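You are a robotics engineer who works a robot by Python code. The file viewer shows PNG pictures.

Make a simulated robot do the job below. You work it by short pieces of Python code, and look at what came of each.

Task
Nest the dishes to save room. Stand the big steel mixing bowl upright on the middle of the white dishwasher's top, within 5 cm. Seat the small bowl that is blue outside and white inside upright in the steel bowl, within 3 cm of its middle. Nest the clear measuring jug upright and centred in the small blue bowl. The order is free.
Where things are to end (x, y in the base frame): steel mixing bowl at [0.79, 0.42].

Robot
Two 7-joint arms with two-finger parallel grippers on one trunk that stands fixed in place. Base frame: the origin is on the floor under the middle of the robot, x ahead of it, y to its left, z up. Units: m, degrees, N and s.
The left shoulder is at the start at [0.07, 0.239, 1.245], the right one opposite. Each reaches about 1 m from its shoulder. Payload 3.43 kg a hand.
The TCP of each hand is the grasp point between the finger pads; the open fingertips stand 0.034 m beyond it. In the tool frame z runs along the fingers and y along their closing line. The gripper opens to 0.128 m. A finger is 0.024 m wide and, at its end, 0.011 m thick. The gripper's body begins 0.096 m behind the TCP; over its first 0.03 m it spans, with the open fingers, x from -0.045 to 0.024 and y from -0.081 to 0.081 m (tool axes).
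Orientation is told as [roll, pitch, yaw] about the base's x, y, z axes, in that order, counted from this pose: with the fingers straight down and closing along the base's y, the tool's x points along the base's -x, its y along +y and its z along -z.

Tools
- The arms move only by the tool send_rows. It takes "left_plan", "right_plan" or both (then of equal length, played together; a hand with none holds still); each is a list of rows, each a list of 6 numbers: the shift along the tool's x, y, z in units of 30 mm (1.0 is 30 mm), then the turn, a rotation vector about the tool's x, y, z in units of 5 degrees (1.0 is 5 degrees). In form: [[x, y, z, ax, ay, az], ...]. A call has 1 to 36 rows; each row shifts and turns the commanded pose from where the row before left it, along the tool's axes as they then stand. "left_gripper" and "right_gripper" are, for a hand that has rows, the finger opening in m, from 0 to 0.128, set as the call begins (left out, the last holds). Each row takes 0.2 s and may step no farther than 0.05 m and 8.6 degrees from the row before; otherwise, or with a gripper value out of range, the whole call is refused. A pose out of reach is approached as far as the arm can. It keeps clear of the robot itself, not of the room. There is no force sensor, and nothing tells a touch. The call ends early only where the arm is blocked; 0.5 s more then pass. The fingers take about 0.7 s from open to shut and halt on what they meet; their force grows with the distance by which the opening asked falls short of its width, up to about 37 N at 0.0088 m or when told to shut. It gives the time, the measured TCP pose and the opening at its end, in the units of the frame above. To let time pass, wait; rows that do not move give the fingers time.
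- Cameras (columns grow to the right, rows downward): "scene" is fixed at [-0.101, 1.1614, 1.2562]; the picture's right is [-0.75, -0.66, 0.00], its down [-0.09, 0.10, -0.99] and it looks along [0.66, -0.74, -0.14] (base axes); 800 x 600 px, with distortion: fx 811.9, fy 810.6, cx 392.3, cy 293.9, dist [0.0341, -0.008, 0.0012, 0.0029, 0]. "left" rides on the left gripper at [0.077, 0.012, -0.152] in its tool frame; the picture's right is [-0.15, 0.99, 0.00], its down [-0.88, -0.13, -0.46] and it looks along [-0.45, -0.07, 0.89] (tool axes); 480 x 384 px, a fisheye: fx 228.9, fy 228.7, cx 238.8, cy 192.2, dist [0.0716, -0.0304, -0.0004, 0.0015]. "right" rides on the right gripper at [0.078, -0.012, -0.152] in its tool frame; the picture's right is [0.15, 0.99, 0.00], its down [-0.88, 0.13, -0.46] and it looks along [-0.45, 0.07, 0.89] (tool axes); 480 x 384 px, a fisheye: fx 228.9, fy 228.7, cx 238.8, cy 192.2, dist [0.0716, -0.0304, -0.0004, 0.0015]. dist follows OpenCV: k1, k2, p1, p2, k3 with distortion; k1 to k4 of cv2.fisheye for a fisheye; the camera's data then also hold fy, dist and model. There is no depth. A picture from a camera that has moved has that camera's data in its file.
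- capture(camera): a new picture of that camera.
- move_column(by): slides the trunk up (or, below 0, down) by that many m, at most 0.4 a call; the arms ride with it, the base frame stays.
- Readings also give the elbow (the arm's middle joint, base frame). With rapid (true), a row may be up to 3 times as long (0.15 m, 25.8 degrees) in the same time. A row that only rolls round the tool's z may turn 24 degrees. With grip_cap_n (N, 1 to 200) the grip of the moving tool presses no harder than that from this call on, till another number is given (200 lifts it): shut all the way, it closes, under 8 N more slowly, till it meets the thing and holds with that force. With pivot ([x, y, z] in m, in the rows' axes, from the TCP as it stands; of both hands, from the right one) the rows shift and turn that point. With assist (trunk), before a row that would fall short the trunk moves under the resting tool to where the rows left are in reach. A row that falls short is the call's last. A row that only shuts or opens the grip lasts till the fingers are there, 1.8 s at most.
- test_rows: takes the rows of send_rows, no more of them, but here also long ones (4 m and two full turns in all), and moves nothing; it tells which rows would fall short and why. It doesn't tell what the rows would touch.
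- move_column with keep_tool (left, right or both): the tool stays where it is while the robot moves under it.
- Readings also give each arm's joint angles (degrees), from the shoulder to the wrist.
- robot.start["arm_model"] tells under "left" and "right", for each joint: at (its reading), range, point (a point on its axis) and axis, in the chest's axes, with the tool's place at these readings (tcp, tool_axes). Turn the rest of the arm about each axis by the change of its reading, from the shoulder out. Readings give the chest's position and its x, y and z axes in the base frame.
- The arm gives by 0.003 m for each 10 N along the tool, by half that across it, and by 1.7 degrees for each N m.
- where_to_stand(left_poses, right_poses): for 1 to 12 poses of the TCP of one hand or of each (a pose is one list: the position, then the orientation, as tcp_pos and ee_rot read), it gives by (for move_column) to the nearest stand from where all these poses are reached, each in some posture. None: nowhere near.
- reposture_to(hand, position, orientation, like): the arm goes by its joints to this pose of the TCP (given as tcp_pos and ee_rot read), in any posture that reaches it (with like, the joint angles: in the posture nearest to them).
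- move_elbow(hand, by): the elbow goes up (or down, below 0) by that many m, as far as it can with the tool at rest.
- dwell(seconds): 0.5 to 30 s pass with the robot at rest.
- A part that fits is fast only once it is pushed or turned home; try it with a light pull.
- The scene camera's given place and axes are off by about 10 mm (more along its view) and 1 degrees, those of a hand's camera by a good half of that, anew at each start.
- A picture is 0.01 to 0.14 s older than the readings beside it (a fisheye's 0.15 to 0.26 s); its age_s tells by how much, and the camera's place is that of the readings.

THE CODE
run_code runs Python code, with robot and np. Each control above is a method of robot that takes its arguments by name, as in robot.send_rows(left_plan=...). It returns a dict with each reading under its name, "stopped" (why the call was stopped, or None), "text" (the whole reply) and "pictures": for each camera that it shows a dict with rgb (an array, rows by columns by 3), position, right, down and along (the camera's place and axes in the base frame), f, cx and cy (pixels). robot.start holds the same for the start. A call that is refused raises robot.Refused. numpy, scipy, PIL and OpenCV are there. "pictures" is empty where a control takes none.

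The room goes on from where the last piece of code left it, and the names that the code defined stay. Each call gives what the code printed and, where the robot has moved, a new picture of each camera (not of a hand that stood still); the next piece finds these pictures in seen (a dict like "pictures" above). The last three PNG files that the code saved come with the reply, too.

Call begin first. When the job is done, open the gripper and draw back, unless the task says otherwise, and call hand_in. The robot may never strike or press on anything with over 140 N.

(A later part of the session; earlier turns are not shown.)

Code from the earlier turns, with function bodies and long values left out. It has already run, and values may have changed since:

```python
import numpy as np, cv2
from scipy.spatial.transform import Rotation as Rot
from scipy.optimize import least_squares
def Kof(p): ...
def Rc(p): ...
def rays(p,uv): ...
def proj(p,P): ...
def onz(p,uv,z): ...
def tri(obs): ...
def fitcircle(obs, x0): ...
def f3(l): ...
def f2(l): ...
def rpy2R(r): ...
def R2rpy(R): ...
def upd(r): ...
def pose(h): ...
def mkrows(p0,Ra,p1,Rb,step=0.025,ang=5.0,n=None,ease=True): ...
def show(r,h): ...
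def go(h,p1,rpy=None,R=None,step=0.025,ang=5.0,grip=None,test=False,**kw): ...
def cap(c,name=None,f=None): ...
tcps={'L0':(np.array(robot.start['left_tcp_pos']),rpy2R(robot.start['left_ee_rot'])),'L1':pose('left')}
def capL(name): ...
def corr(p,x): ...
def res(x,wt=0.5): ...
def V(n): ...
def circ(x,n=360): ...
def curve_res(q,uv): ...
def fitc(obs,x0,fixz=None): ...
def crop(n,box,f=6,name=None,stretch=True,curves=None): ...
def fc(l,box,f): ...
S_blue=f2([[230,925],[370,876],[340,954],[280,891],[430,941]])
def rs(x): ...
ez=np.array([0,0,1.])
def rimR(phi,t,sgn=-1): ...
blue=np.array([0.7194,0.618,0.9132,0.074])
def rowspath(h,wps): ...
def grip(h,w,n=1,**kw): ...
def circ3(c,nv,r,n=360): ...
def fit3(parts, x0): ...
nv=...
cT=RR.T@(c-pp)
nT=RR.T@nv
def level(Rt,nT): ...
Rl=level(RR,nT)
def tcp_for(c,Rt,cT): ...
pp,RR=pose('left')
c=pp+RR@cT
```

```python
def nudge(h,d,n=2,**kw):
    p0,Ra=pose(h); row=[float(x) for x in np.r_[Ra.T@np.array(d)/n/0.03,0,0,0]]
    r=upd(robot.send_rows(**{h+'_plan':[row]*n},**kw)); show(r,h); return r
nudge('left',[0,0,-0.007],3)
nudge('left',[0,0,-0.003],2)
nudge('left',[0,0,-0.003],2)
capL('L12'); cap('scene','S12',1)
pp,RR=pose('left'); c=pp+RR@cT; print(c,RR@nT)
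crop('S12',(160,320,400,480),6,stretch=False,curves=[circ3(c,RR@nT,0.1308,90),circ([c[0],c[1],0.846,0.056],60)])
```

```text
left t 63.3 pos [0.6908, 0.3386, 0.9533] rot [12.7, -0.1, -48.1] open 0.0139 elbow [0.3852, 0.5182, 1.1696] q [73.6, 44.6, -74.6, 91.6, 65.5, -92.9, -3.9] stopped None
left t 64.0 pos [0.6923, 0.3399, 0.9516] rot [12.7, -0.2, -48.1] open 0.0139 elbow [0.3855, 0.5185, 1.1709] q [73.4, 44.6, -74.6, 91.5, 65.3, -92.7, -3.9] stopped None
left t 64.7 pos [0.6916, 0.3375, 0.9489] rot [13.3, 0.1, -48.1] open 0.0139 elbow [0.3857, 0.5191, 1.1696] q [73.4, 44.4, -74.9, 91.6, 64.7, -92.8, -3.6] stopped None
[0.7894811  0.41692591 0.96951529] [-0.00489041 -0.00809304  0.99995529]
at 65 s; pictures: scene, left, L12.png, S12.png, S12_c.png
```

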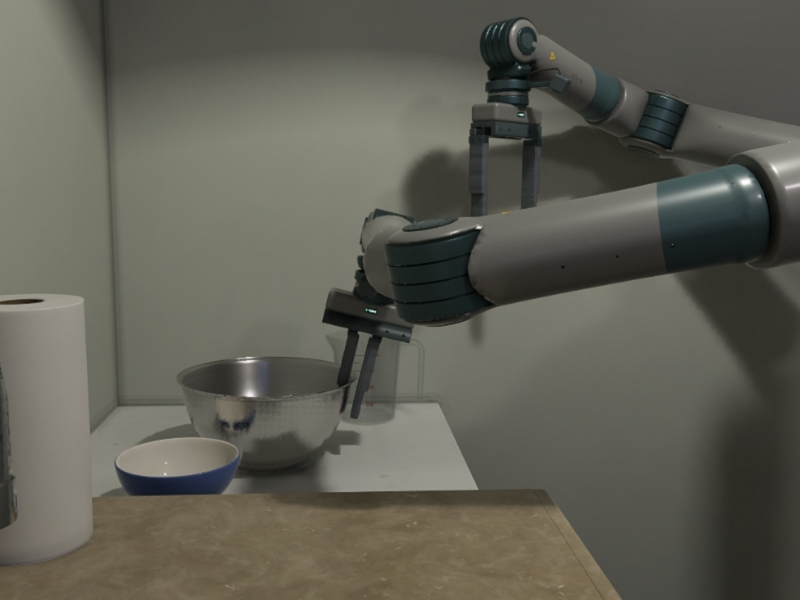

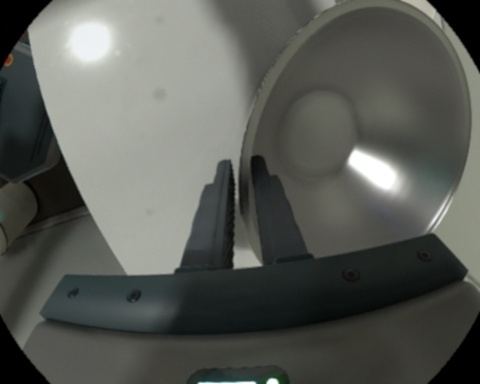

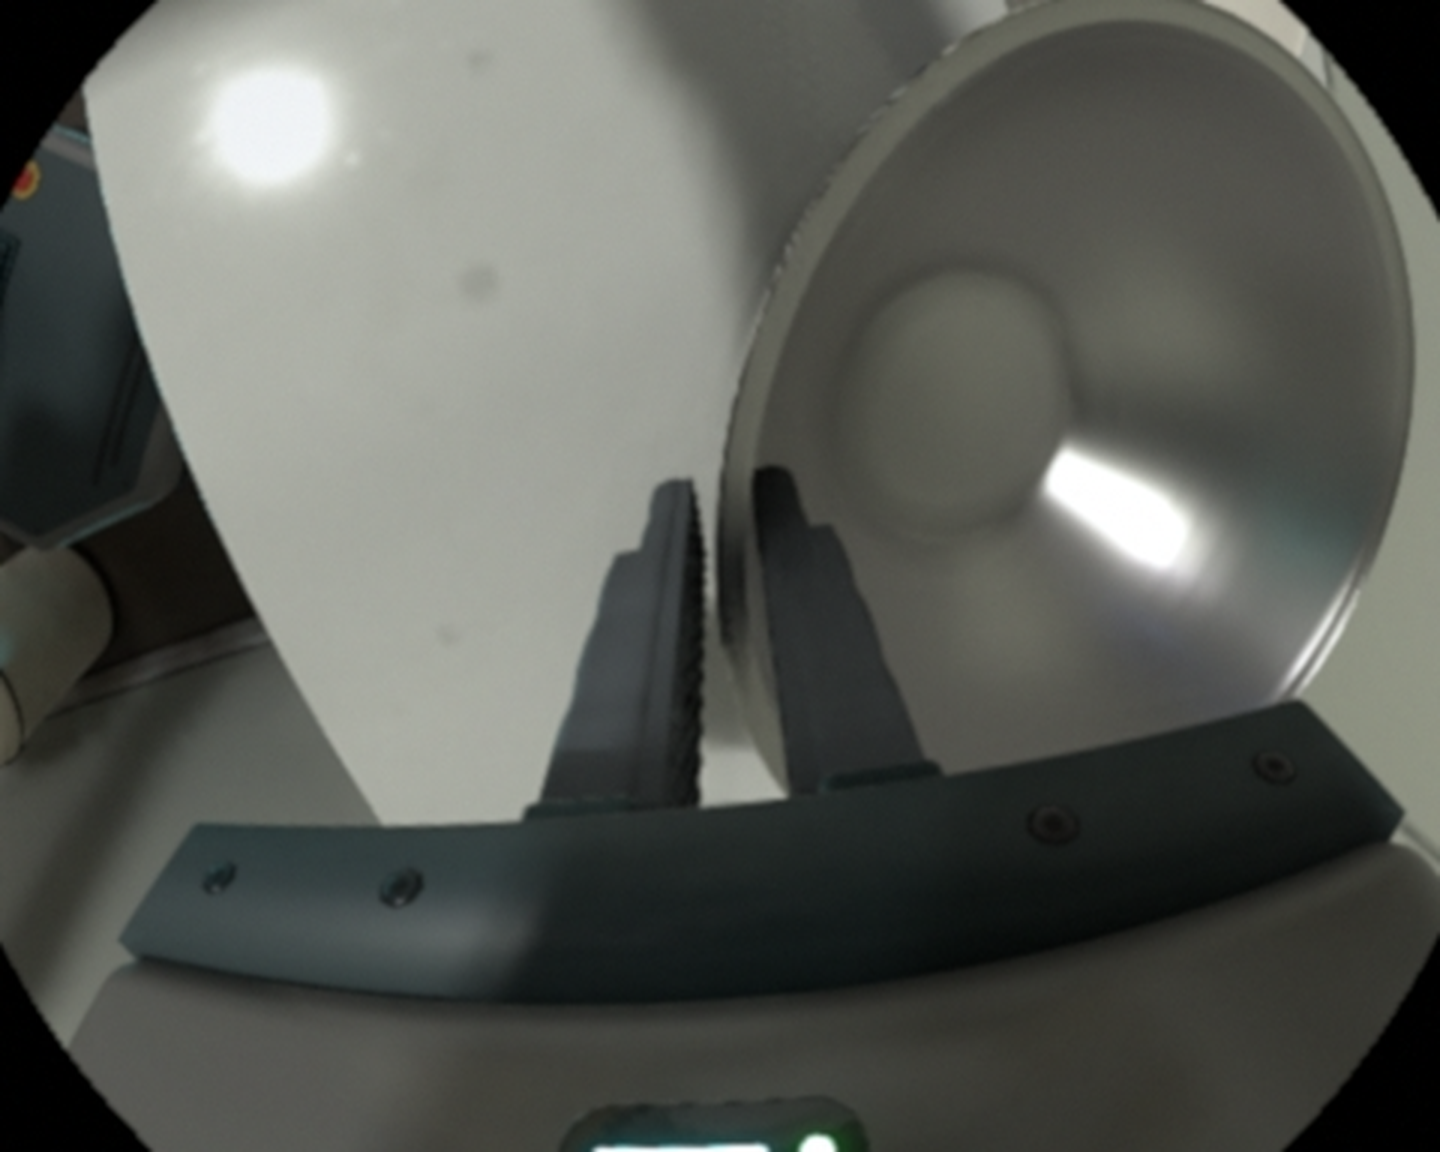

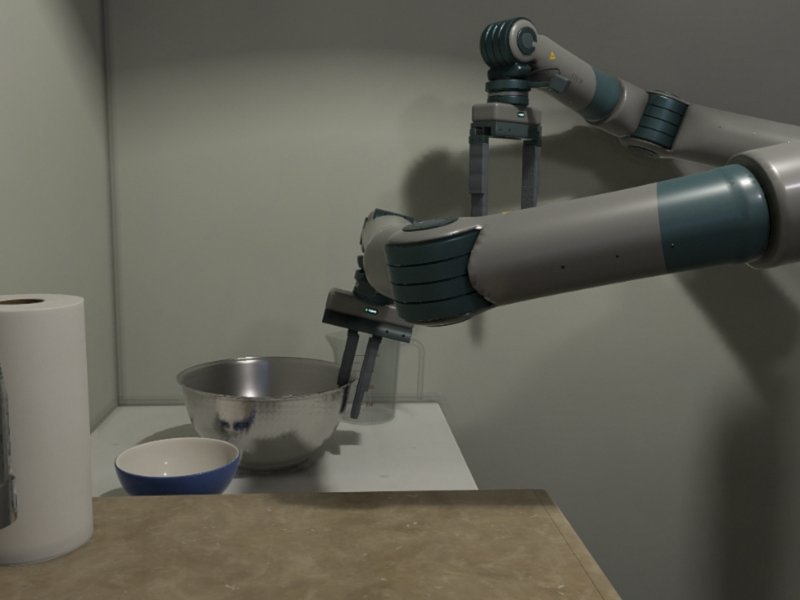

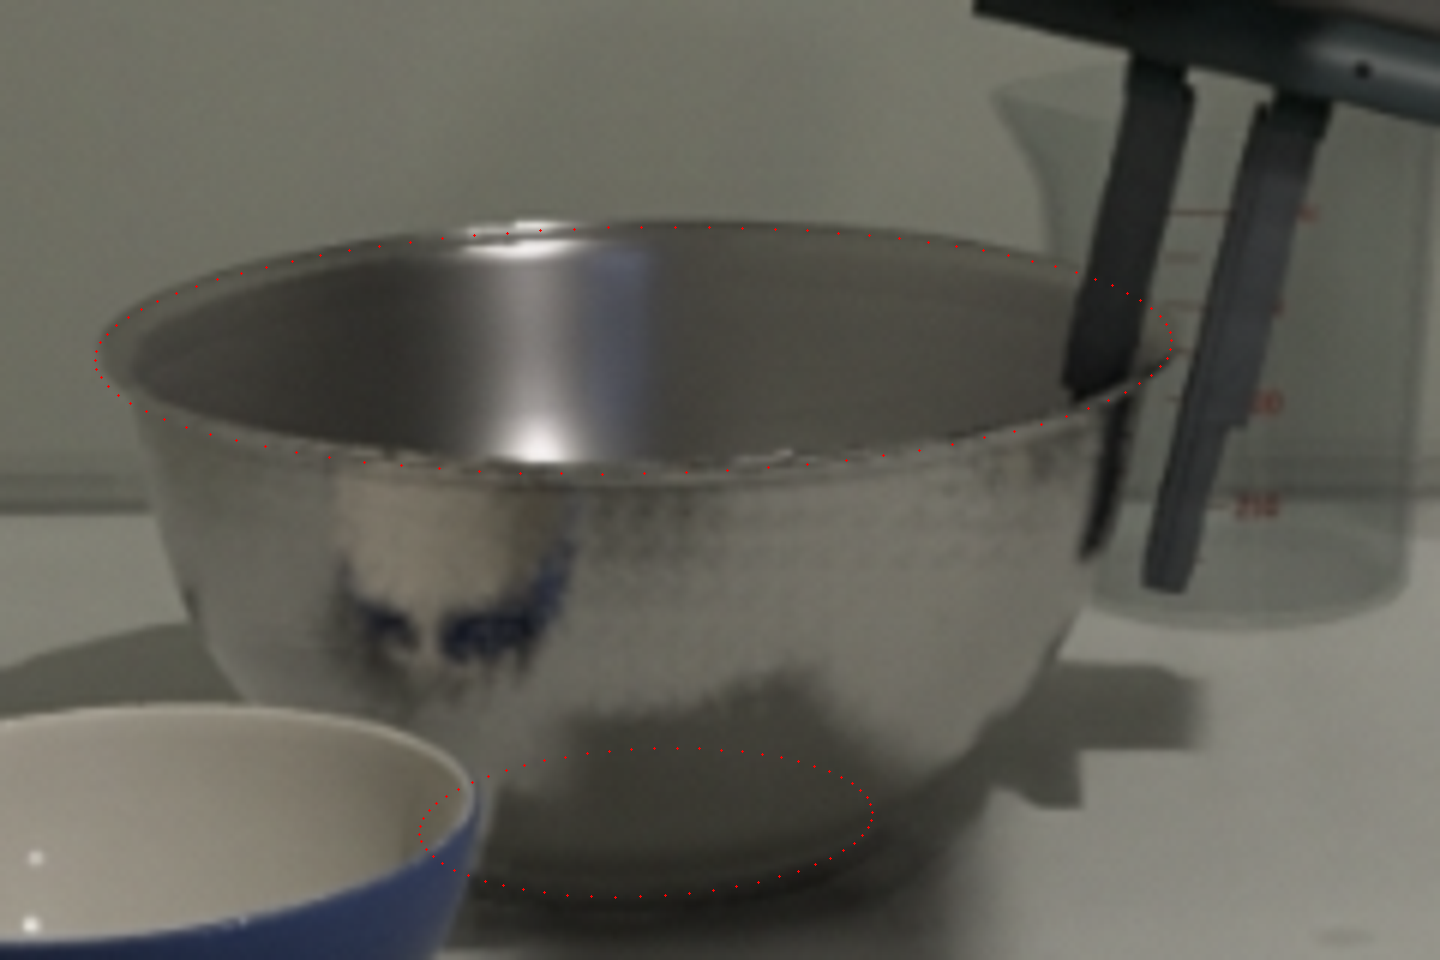

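```python
grip('left',0.018); grip('left',0.026); grip('left',0.05)
cap('scene','S13',1)
pp,RR=pose('left')
go('left',pp-RR[:,2]*0.11,step=0.015)
go('left',[0.70,0.50,1.12],[0,0,0],step=0.025,grip=0.10)
capL('L13'); cap('scene','S14');
```

```text
left t 65.9 pos [0.6923, 0.3395, 0.9462] rot [12.8, 0.1, -48.2] open 0.0182 elbow [0.3874, 0.5139, 1.1674] q [73.1, 44.3, -74.8, 91.1, 65.0, -92.5, -4.0] stopped None
left t 66.4 pos [0.6919, 0.3399, 0.9467] rot [12.7, 0.1, -48.2] open 0.0262 elbow [0.3874, 0.5139, 1.1674] q [73.2, 44.3, -74.7, 91.0, 65.1, -92.5, -4.1] stopped None
left t 67.0 pos [0.6916, 0.3395, 0.9464] rot [12.7, 0.0, -48.2] open 0.0498 elbow [0.3874, 0.5139, 1.1674] q [73.1, 44.3, -74.7, 91.0, 65.2, -92.5, -4.1] stopped None
left t 69.5 pos [0.674, 0.3233, 1.0549] rot [12.6, 0.0, -48.2] open 0.0498 elbow [0.3922, 0.5177, 1.2127] q [82.3, 44.8, -72.4, 96.3, 72.6, -102.8, -0.9] stopped None
left t 72.4 pos [0.701, 0.4985, 1.118] rot [-0.1, 0.0, -0.1] open 0.0993 elbow [0.3764, 0.5433, 1.2602] q [88.6, 48.9, -68.4, 64.4, 79.8, -107.9, 13.7] stopped None
at 73 s; pictures: scene, left, S13.png, L13.png, S14.png
```

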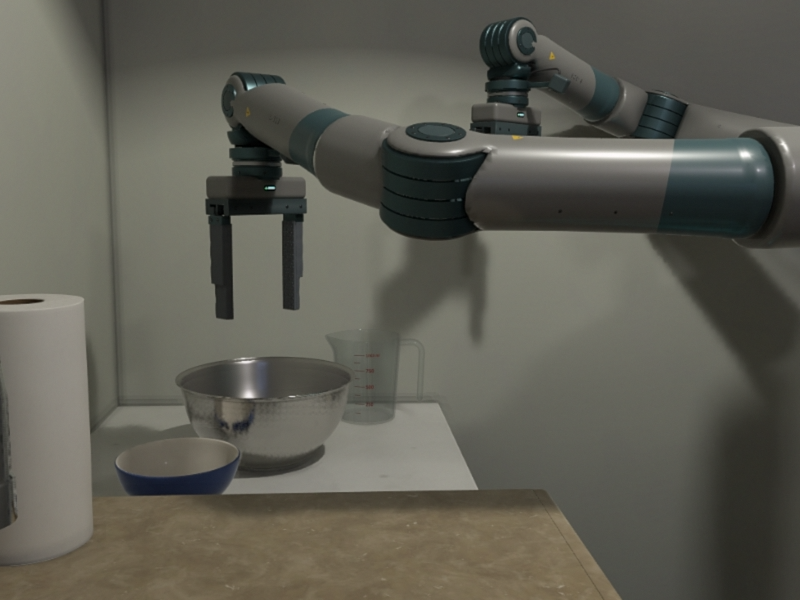

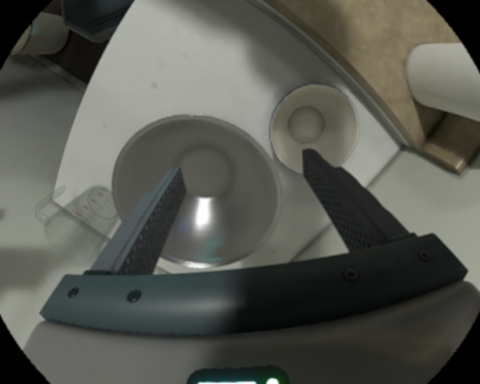

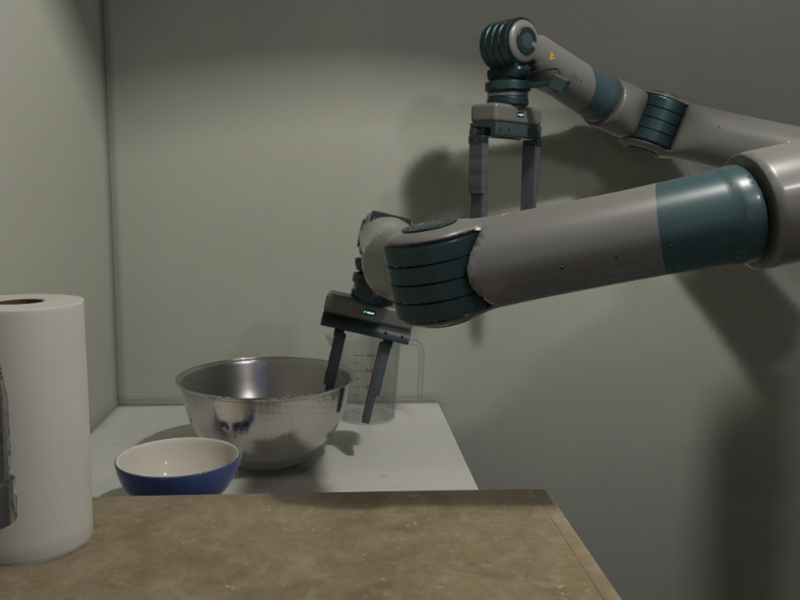

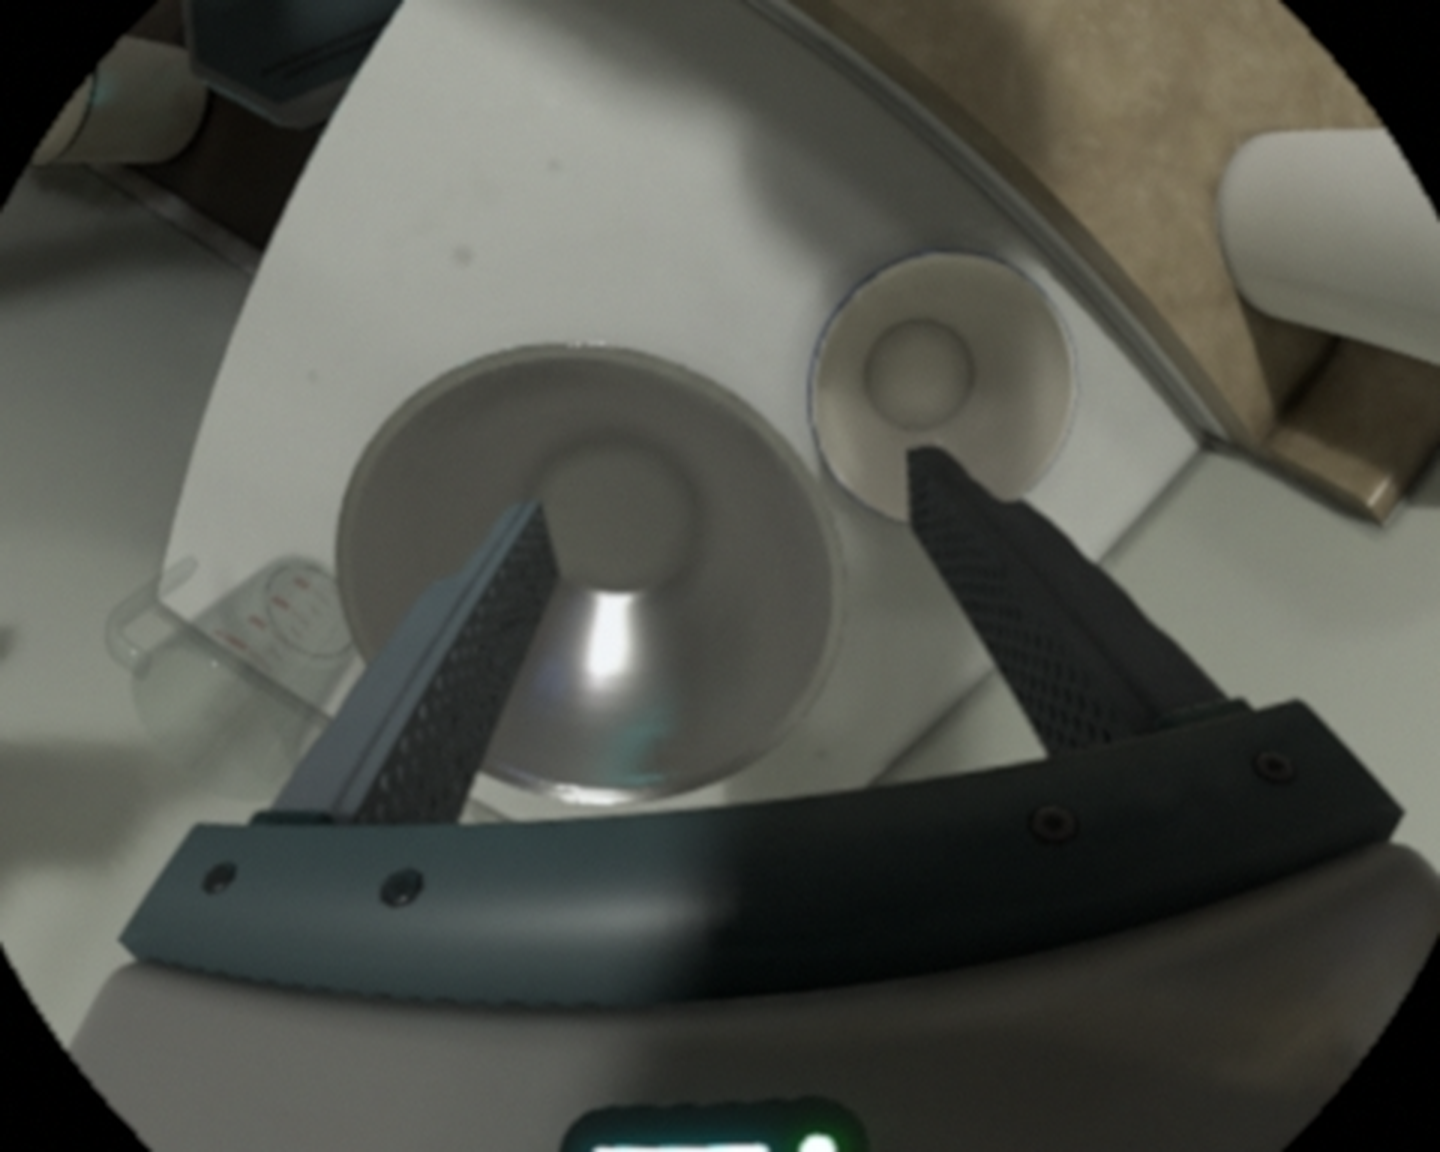

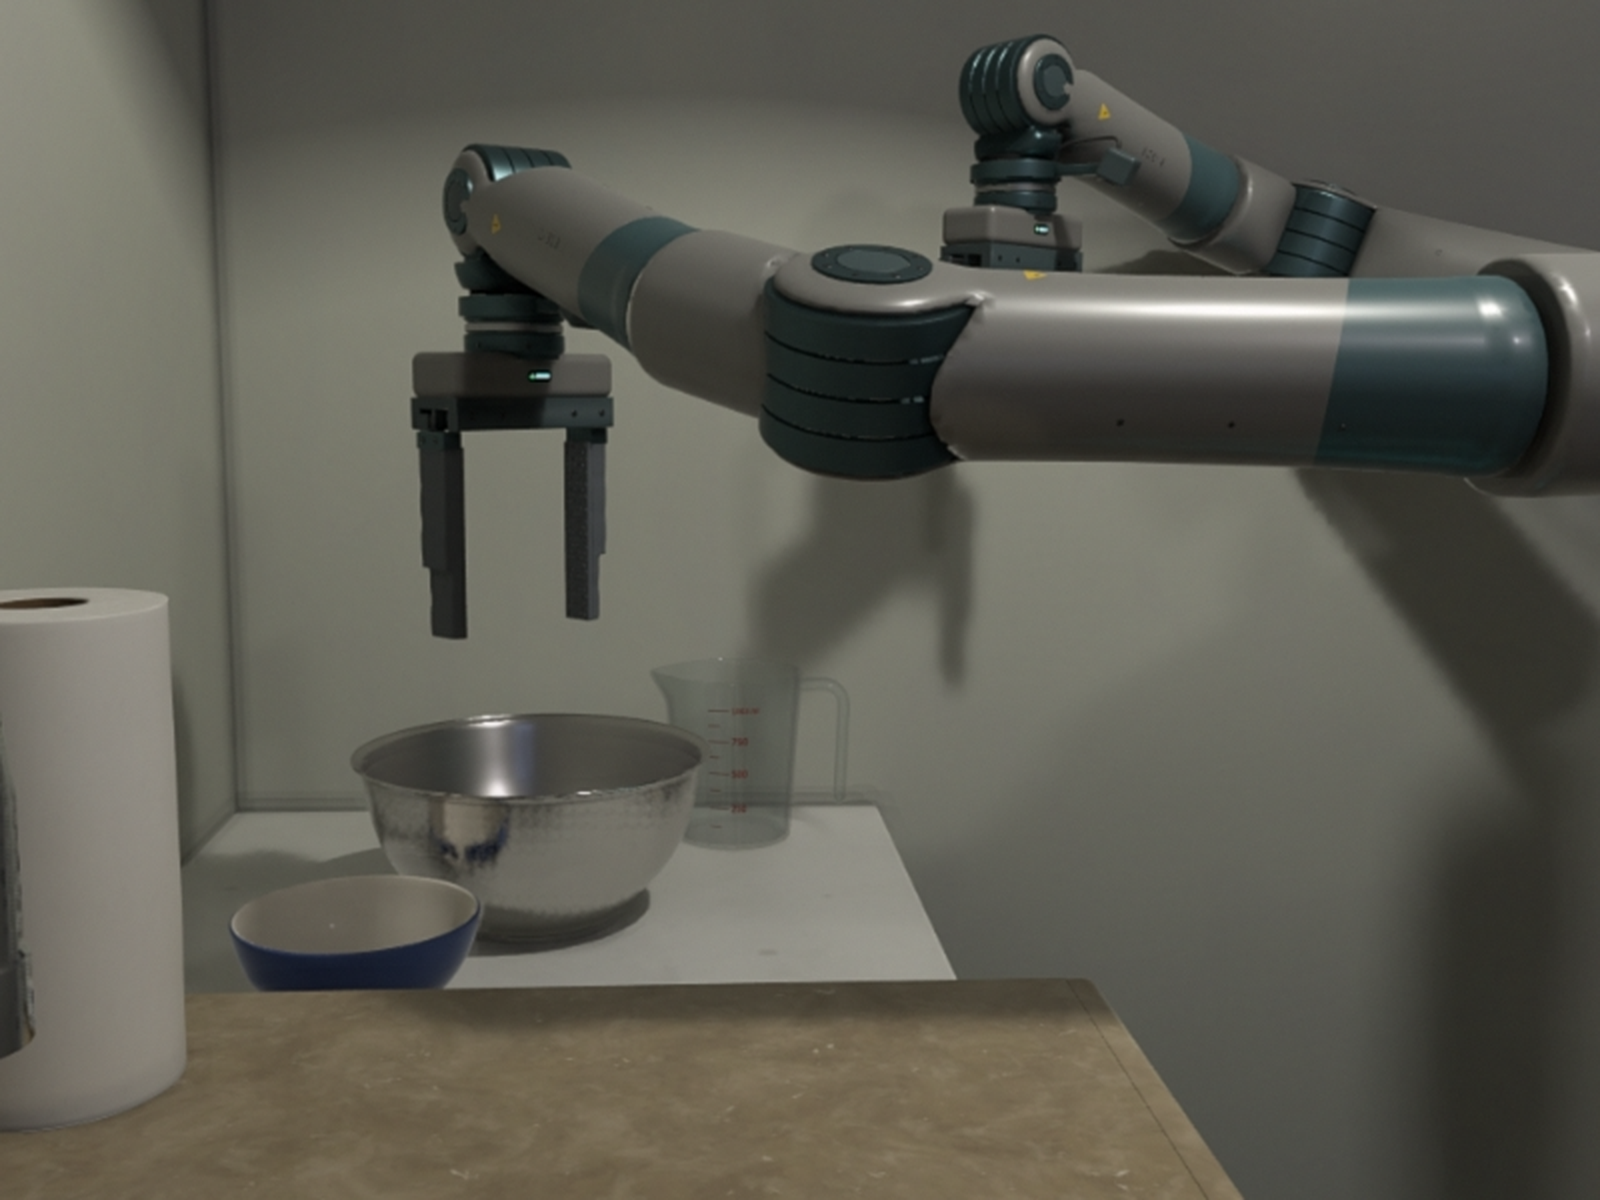

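```python
obs=[('S14',f2([[350,762],[708,750],[530,713],[520,799],[420,727],[640,722],[410,789],[650,783]])),
     ('L13',f3([[335,560],[580,343],[846,590],[610,805],[400,402],[770,425],[775,745],[480,785]]))]
print(fitc(obs,[0.79,0.42,0.97,0.131]))
print(fitc([('L13',f3([[808,400],[945,250],[1078,380],[850,290],[1035,277],[855,502],[1045,478]])),('S14',S_blue)],blue))
crop('S10',(105,425,255,505),10,stretch=False,curves=[circ(blue,90)])
crop('L13',(260,70,370,190),10,stretch=True,curves=[circ(blue,90)])
```

```text
(array([0.7911, 0.4165, 0.9696, 0.1315]), array([ 0.2,  1. , -0.7, -0.7,  0.5,  0.9,  0.5,  0.3,  0.9, -0.4, -0. ,
        0.4, -0.5, -0.4,  0.9, -2.8]))
(array([0.7205, 0.6185, 0.9133, 0.0753]), array([ 0.4,  0.5,  0.4, -0.4, -0.9, -0.5, -0.6,  0.1,  0.3,  0.6,  0.7,
       -0. ]))
at 73 s; pictures: S10_c.png, L13_c.png
```

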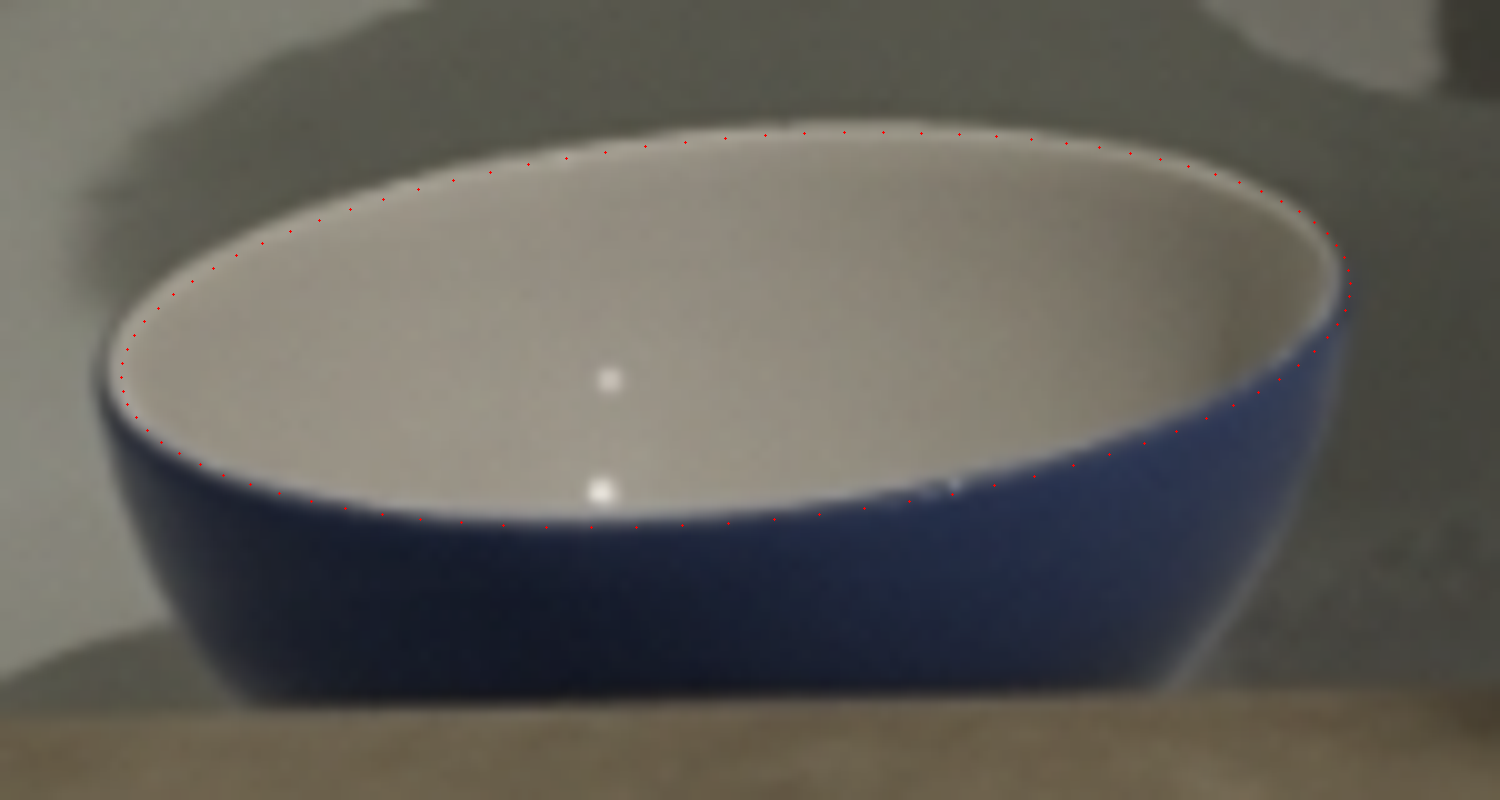

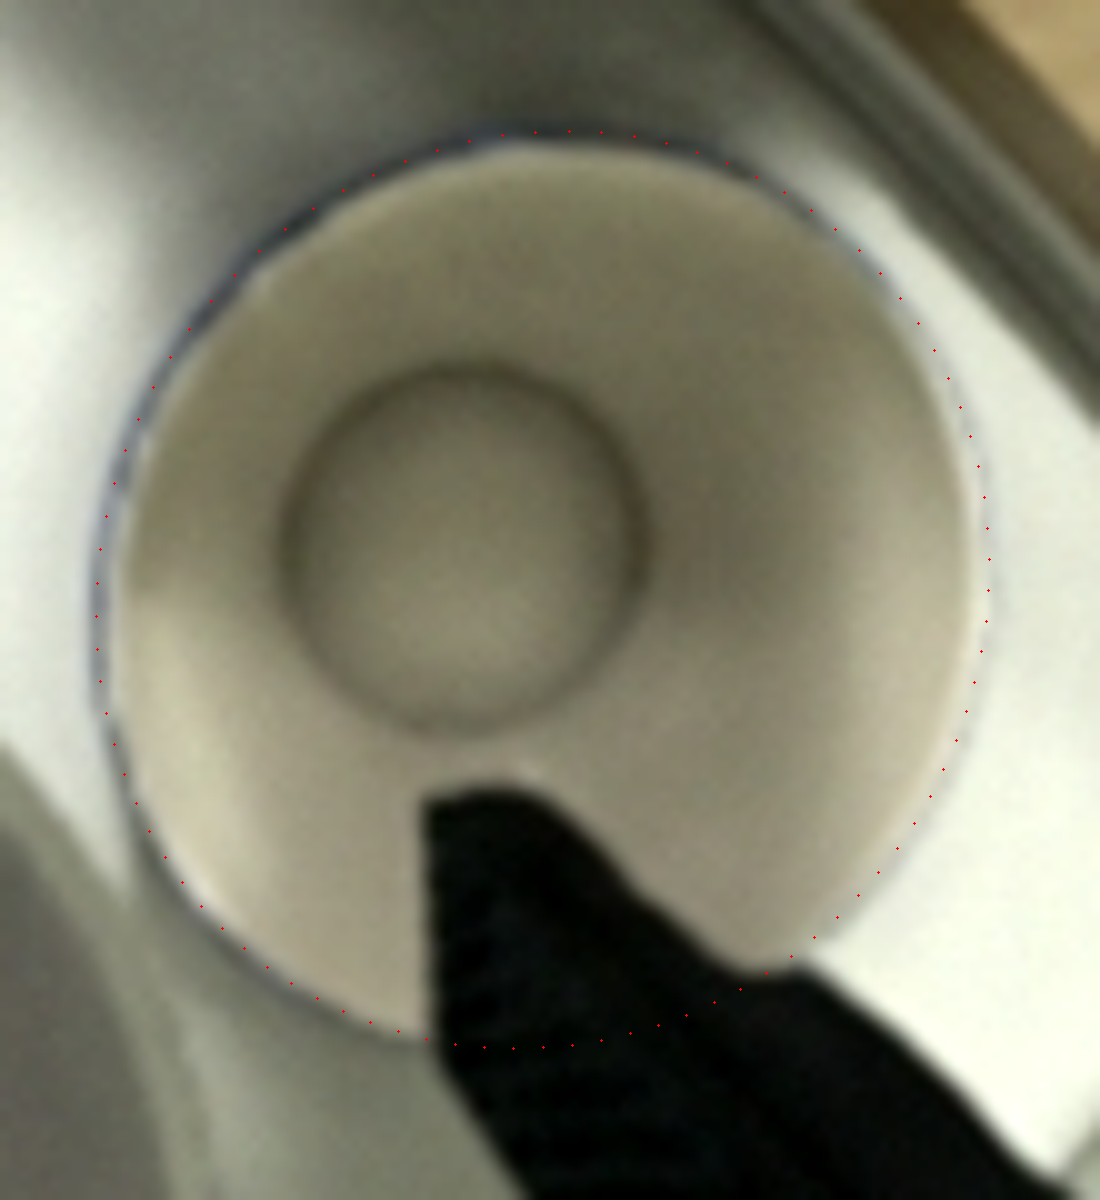

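```python
steel=np.array([0.7911,0.4168,0.9696,0.1312]); blue=np.array([0.7202,0.6184,0.9135,0.075])
def profile(view,sil,c,zs):
    p=V(view); D=rays(p,sil); out=[]
    for z in zs:
        pts=p['position']+D*((z-p['position'][2])/D[:,2])[:,None]
        tt=np.linspace(0,len(pts)-1,300); px=np.interp(tt,range(len(pts)),pts[:,0]); py=np.interp(tt,range(len(pts)),pts[:,1])
        out.append(np.hypot(px-c[0],py-c[1]).min())
    return np.array(out)
zs=np.arange(0.912,0.870,-0.004)
a=profile('S10',fc([[96,360],[98,410],[110,470],[135,540],[175,615],[210,665],[245,700]],(105,425),10),blue,zs)
b=profile('S10',fc([[1352,280],[1347,340],[1332,410],[1305,490],[1265,570],[1220,635],[1180,688]],(105,425),10),blue,zs)
for z,x,y in zip(zs,a,b): print(round(z,3),round(x,4),round(y,4),round((x+y)/2,4))
```

```text
0.912 0.0761 0.0748 0.0754
0.908 0.0757 0.0745 0.0751
0.904 0.0751 0.0737 0.0744
0.9 0.0741 0.0728 0.0734
0.896 0.0729 0.0716 0.0723
0.892 0.0713 0.0703 0.0708
0.888 0.0696 0.0686 0.0691
0.884 0.0675 0.0666 0.0671
0.88 0.065 0.0645 0.0647
0.876 0.062 0.0618 0.0619
0.872 0.0603 0.059 0.0596
at 73 s; pictures: none, as the robot has not moved
```

```python
Rb,u=rimR(-138,16)
# mid-wall line through (r=0.0708, z=0.899); the TCP sits 4 mm above the rim
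zt=0.9135+0.003; rt=0.0708+(zt-0.899)*np.tan(np.radians(16))
pb=np.r_[blue[:2],zt]+rt*u
print(pb,rt)
print(robot.test_rows(left_plan=rowspath('left',[(pb-Rb[:,2]*0.12,Rb),(pb,Rb),(pb+[0,0,0.16],Rb),(np.r_[steel[:2],zt+0.16]+rt*u,Rb),(np.r_[steel[:2],zt]+rt*u,Rb)]))['text'])
go('left',pb-Rb[:,2]*0.14,R=Rb,grip=0.04)
go('left',pb-Rb[:,2]*0.06,R=Rb,step=0.015)
capL('L14'); cap('scene','S15')
crop('L14',(160,60,420,290),5,stretch=False,curves=[circ(blue,90)])
```

```text
[0.66385621 0.56766783 0.9165    ] 0.07581804425077913
every row is in reach
left t 75.9 pos [0.6357, 0.5415, 1.0531] rot [16.2, 0.2, -47.9] open 0.0405 elbow [0.272, 0.6154, 1.2319] q [79.6, 65.9, -71.0, 94.3, 70.9, -93.9, -22.4] stopped None
left t 77.9 pos [0.65, 0.5576, 0.9732] rot [16.0, -0.2, -48.4] open 0.0405 elbow [0.2755, 0.613, 1.205] q [73.8, 64.8, -74.4, 88.7, 68.5, -83.5, -24.7] stopped None
at 78 s; pictures: scene, left, L14.png, S15.png, L14_c.png
```

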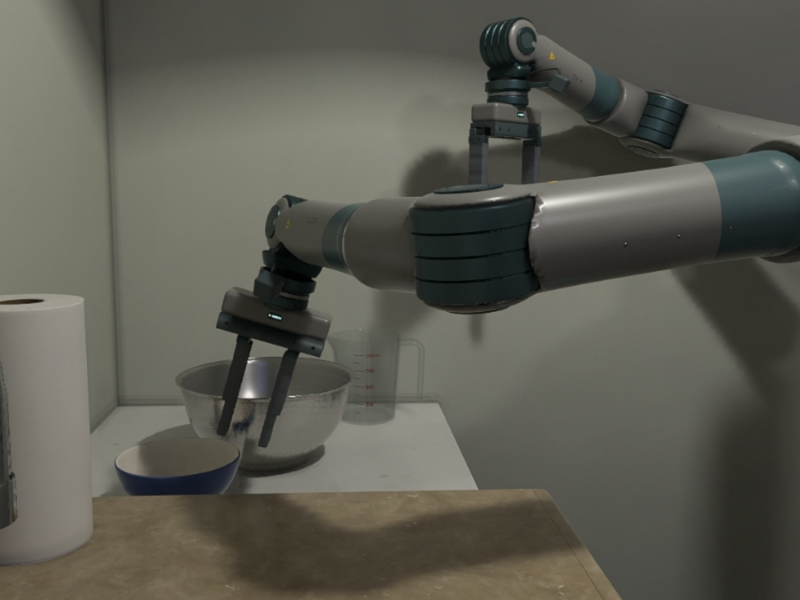

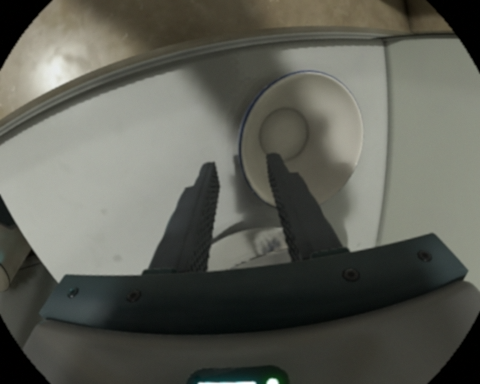

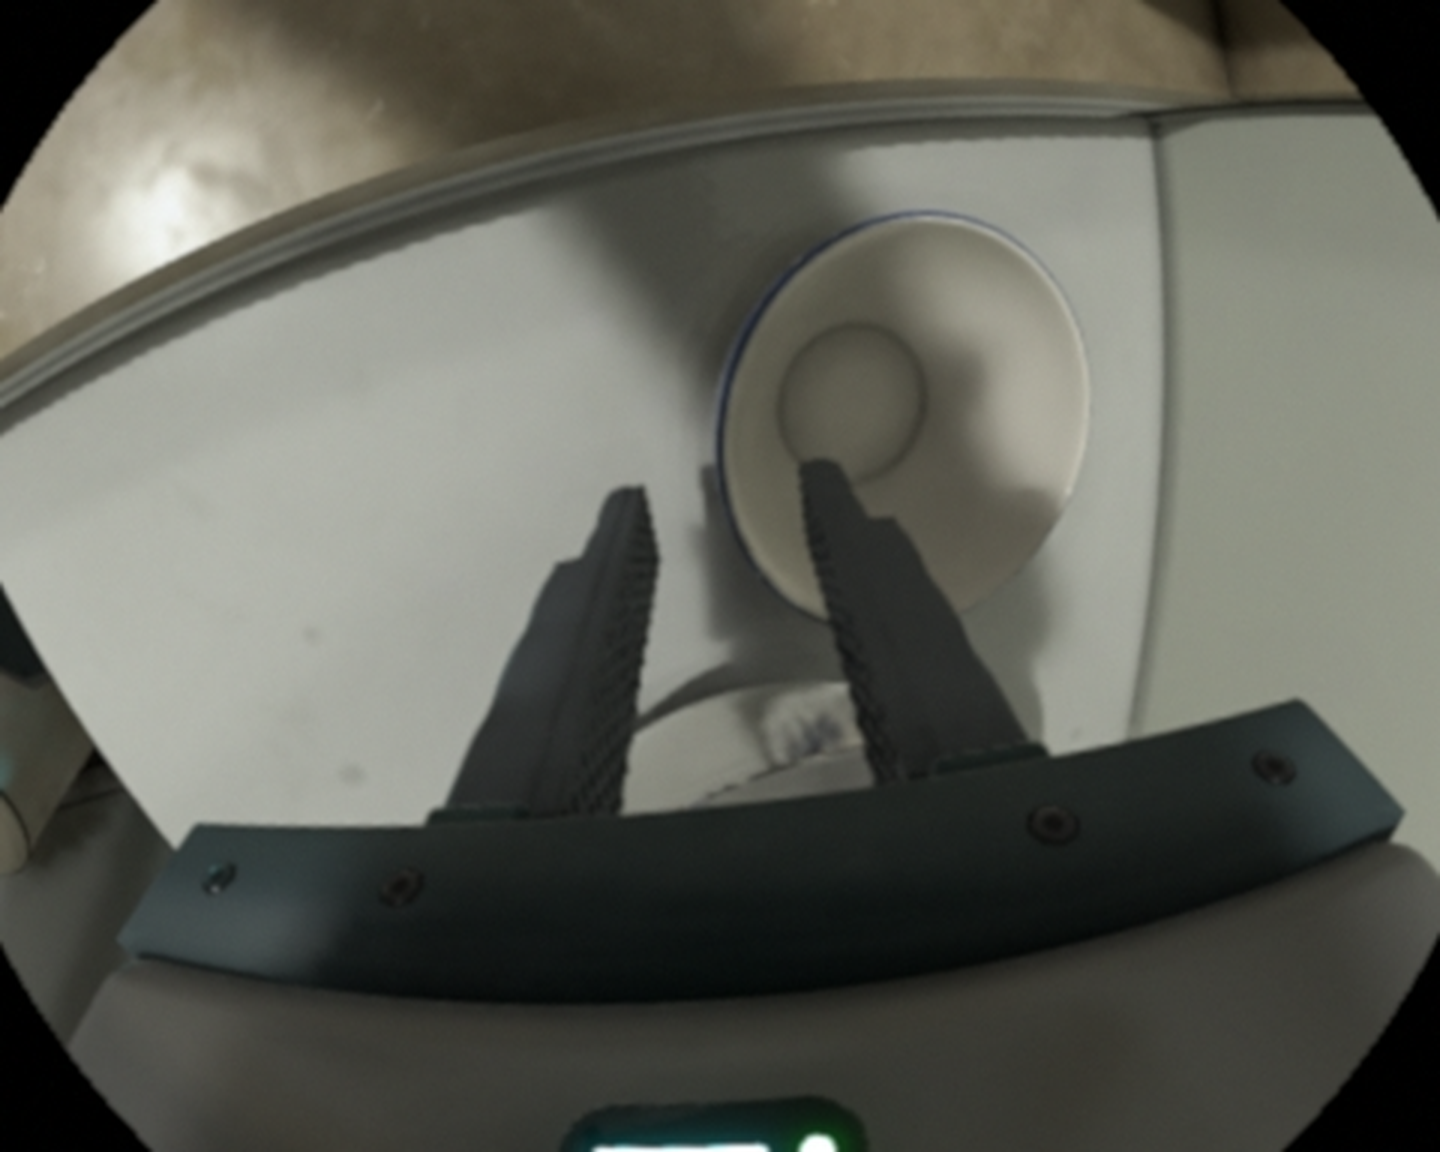

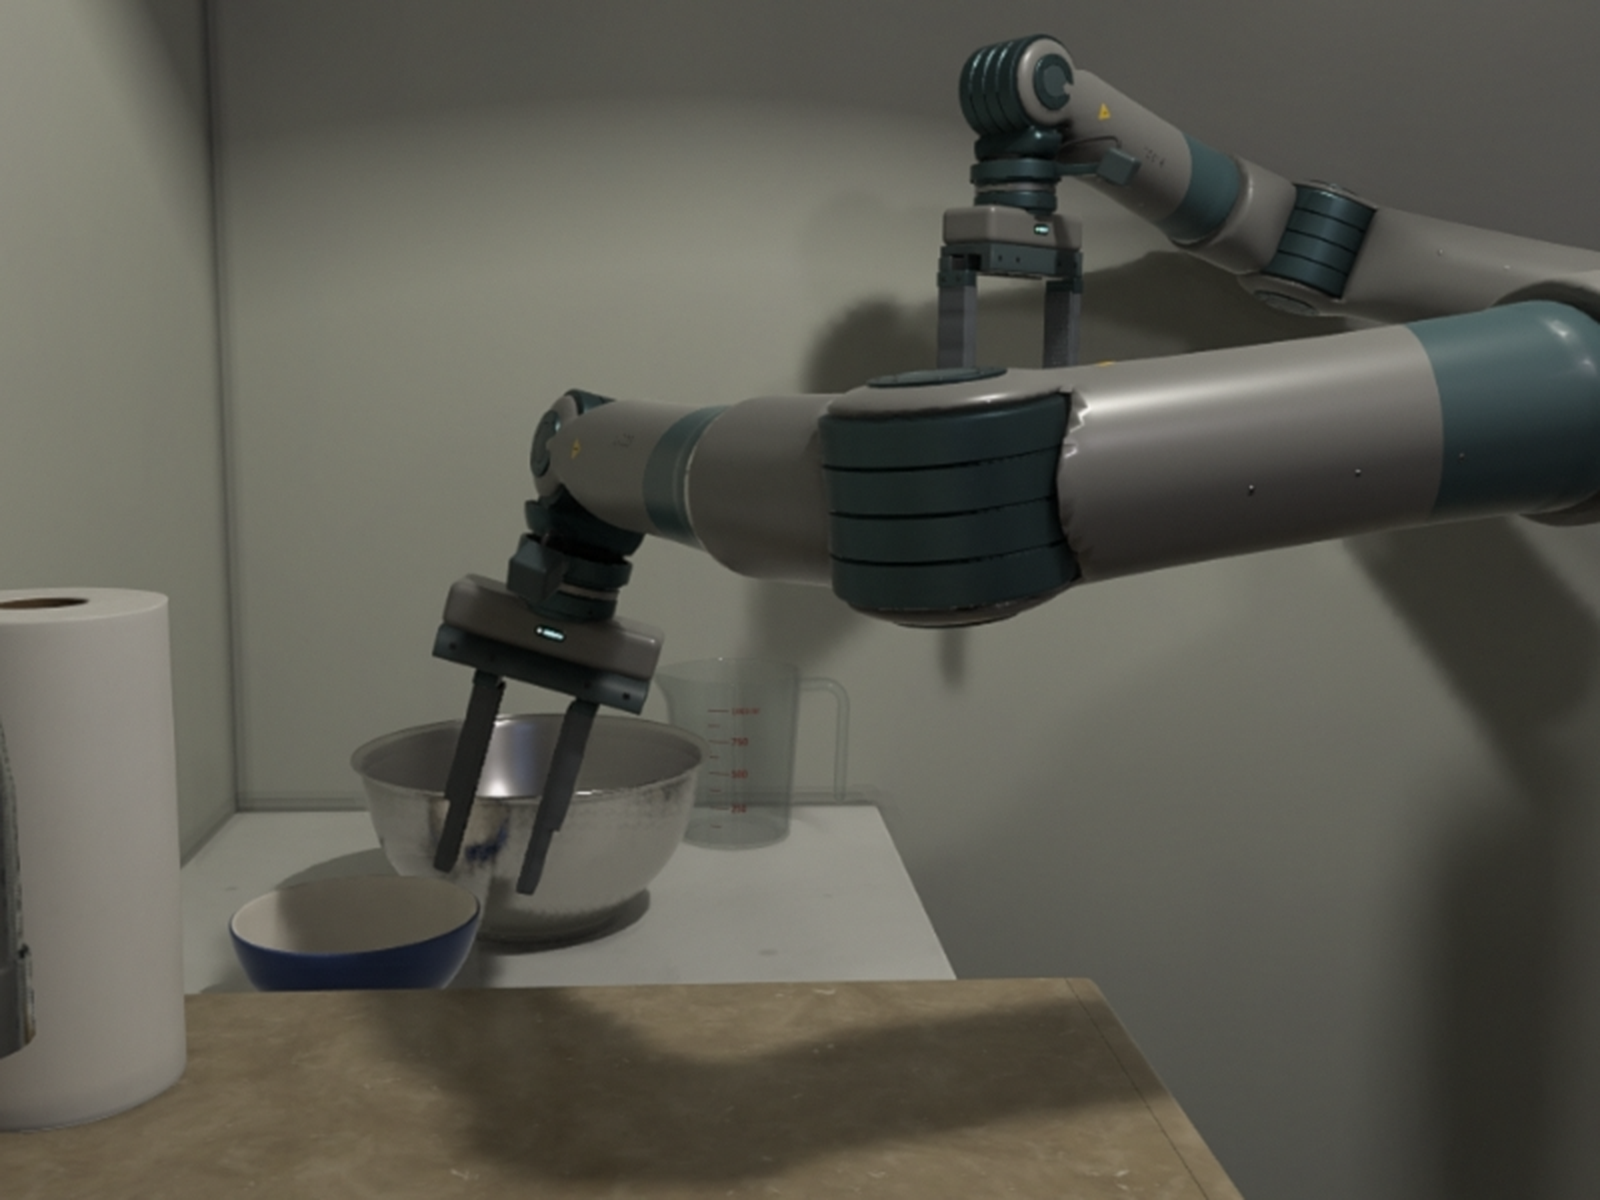

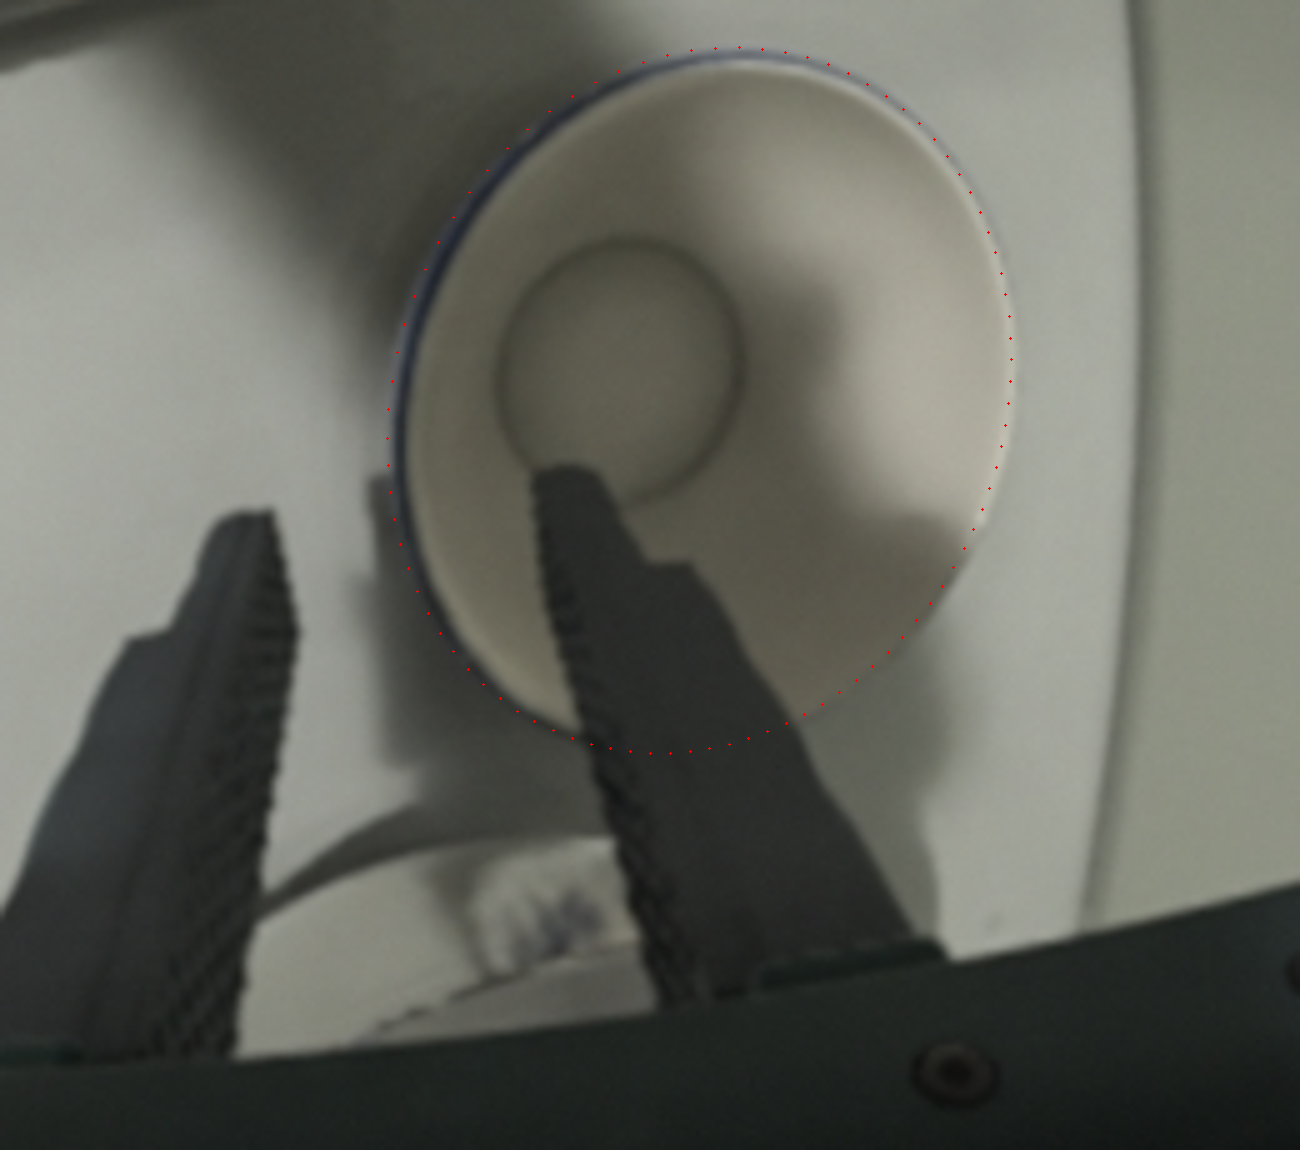

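```python
pb2=pb-0.001*u
go('left',pb2-Rb[:,2]*0.02,R=Rb,step=0.01)
go('left',pb2,R=Rb,step=0.007)
capL('L15'); cap('scene','S16',1)
crop('S16',(105,350,325,505),6,stretch=False,curves=[circ(blue,90)])
```

```text
left t 80.1 pos [0.6616, 0.5643, 0.9378] rot [15.9, -0.2, -47.9] open 0.0405 elbow [0.2825, 0.606, 1.1909] q [70.8, 63.1, -74.9, 84.7, 67.2, -79.7, -25.5] stopped None
left t 81.7 pos [0.6646, 0.5695, 0.9137] rot [15.7, 0.2, -47.9] open 0.0405 elbow [0.2871, 0.6046, 1.1813] q [69.1, 62.1, -75.2, 82.4, 66.4, -77.7, -26.3] stopped None
at 82 s; pictures: scene, left, L15.png, S16.png, S16_c.png
```

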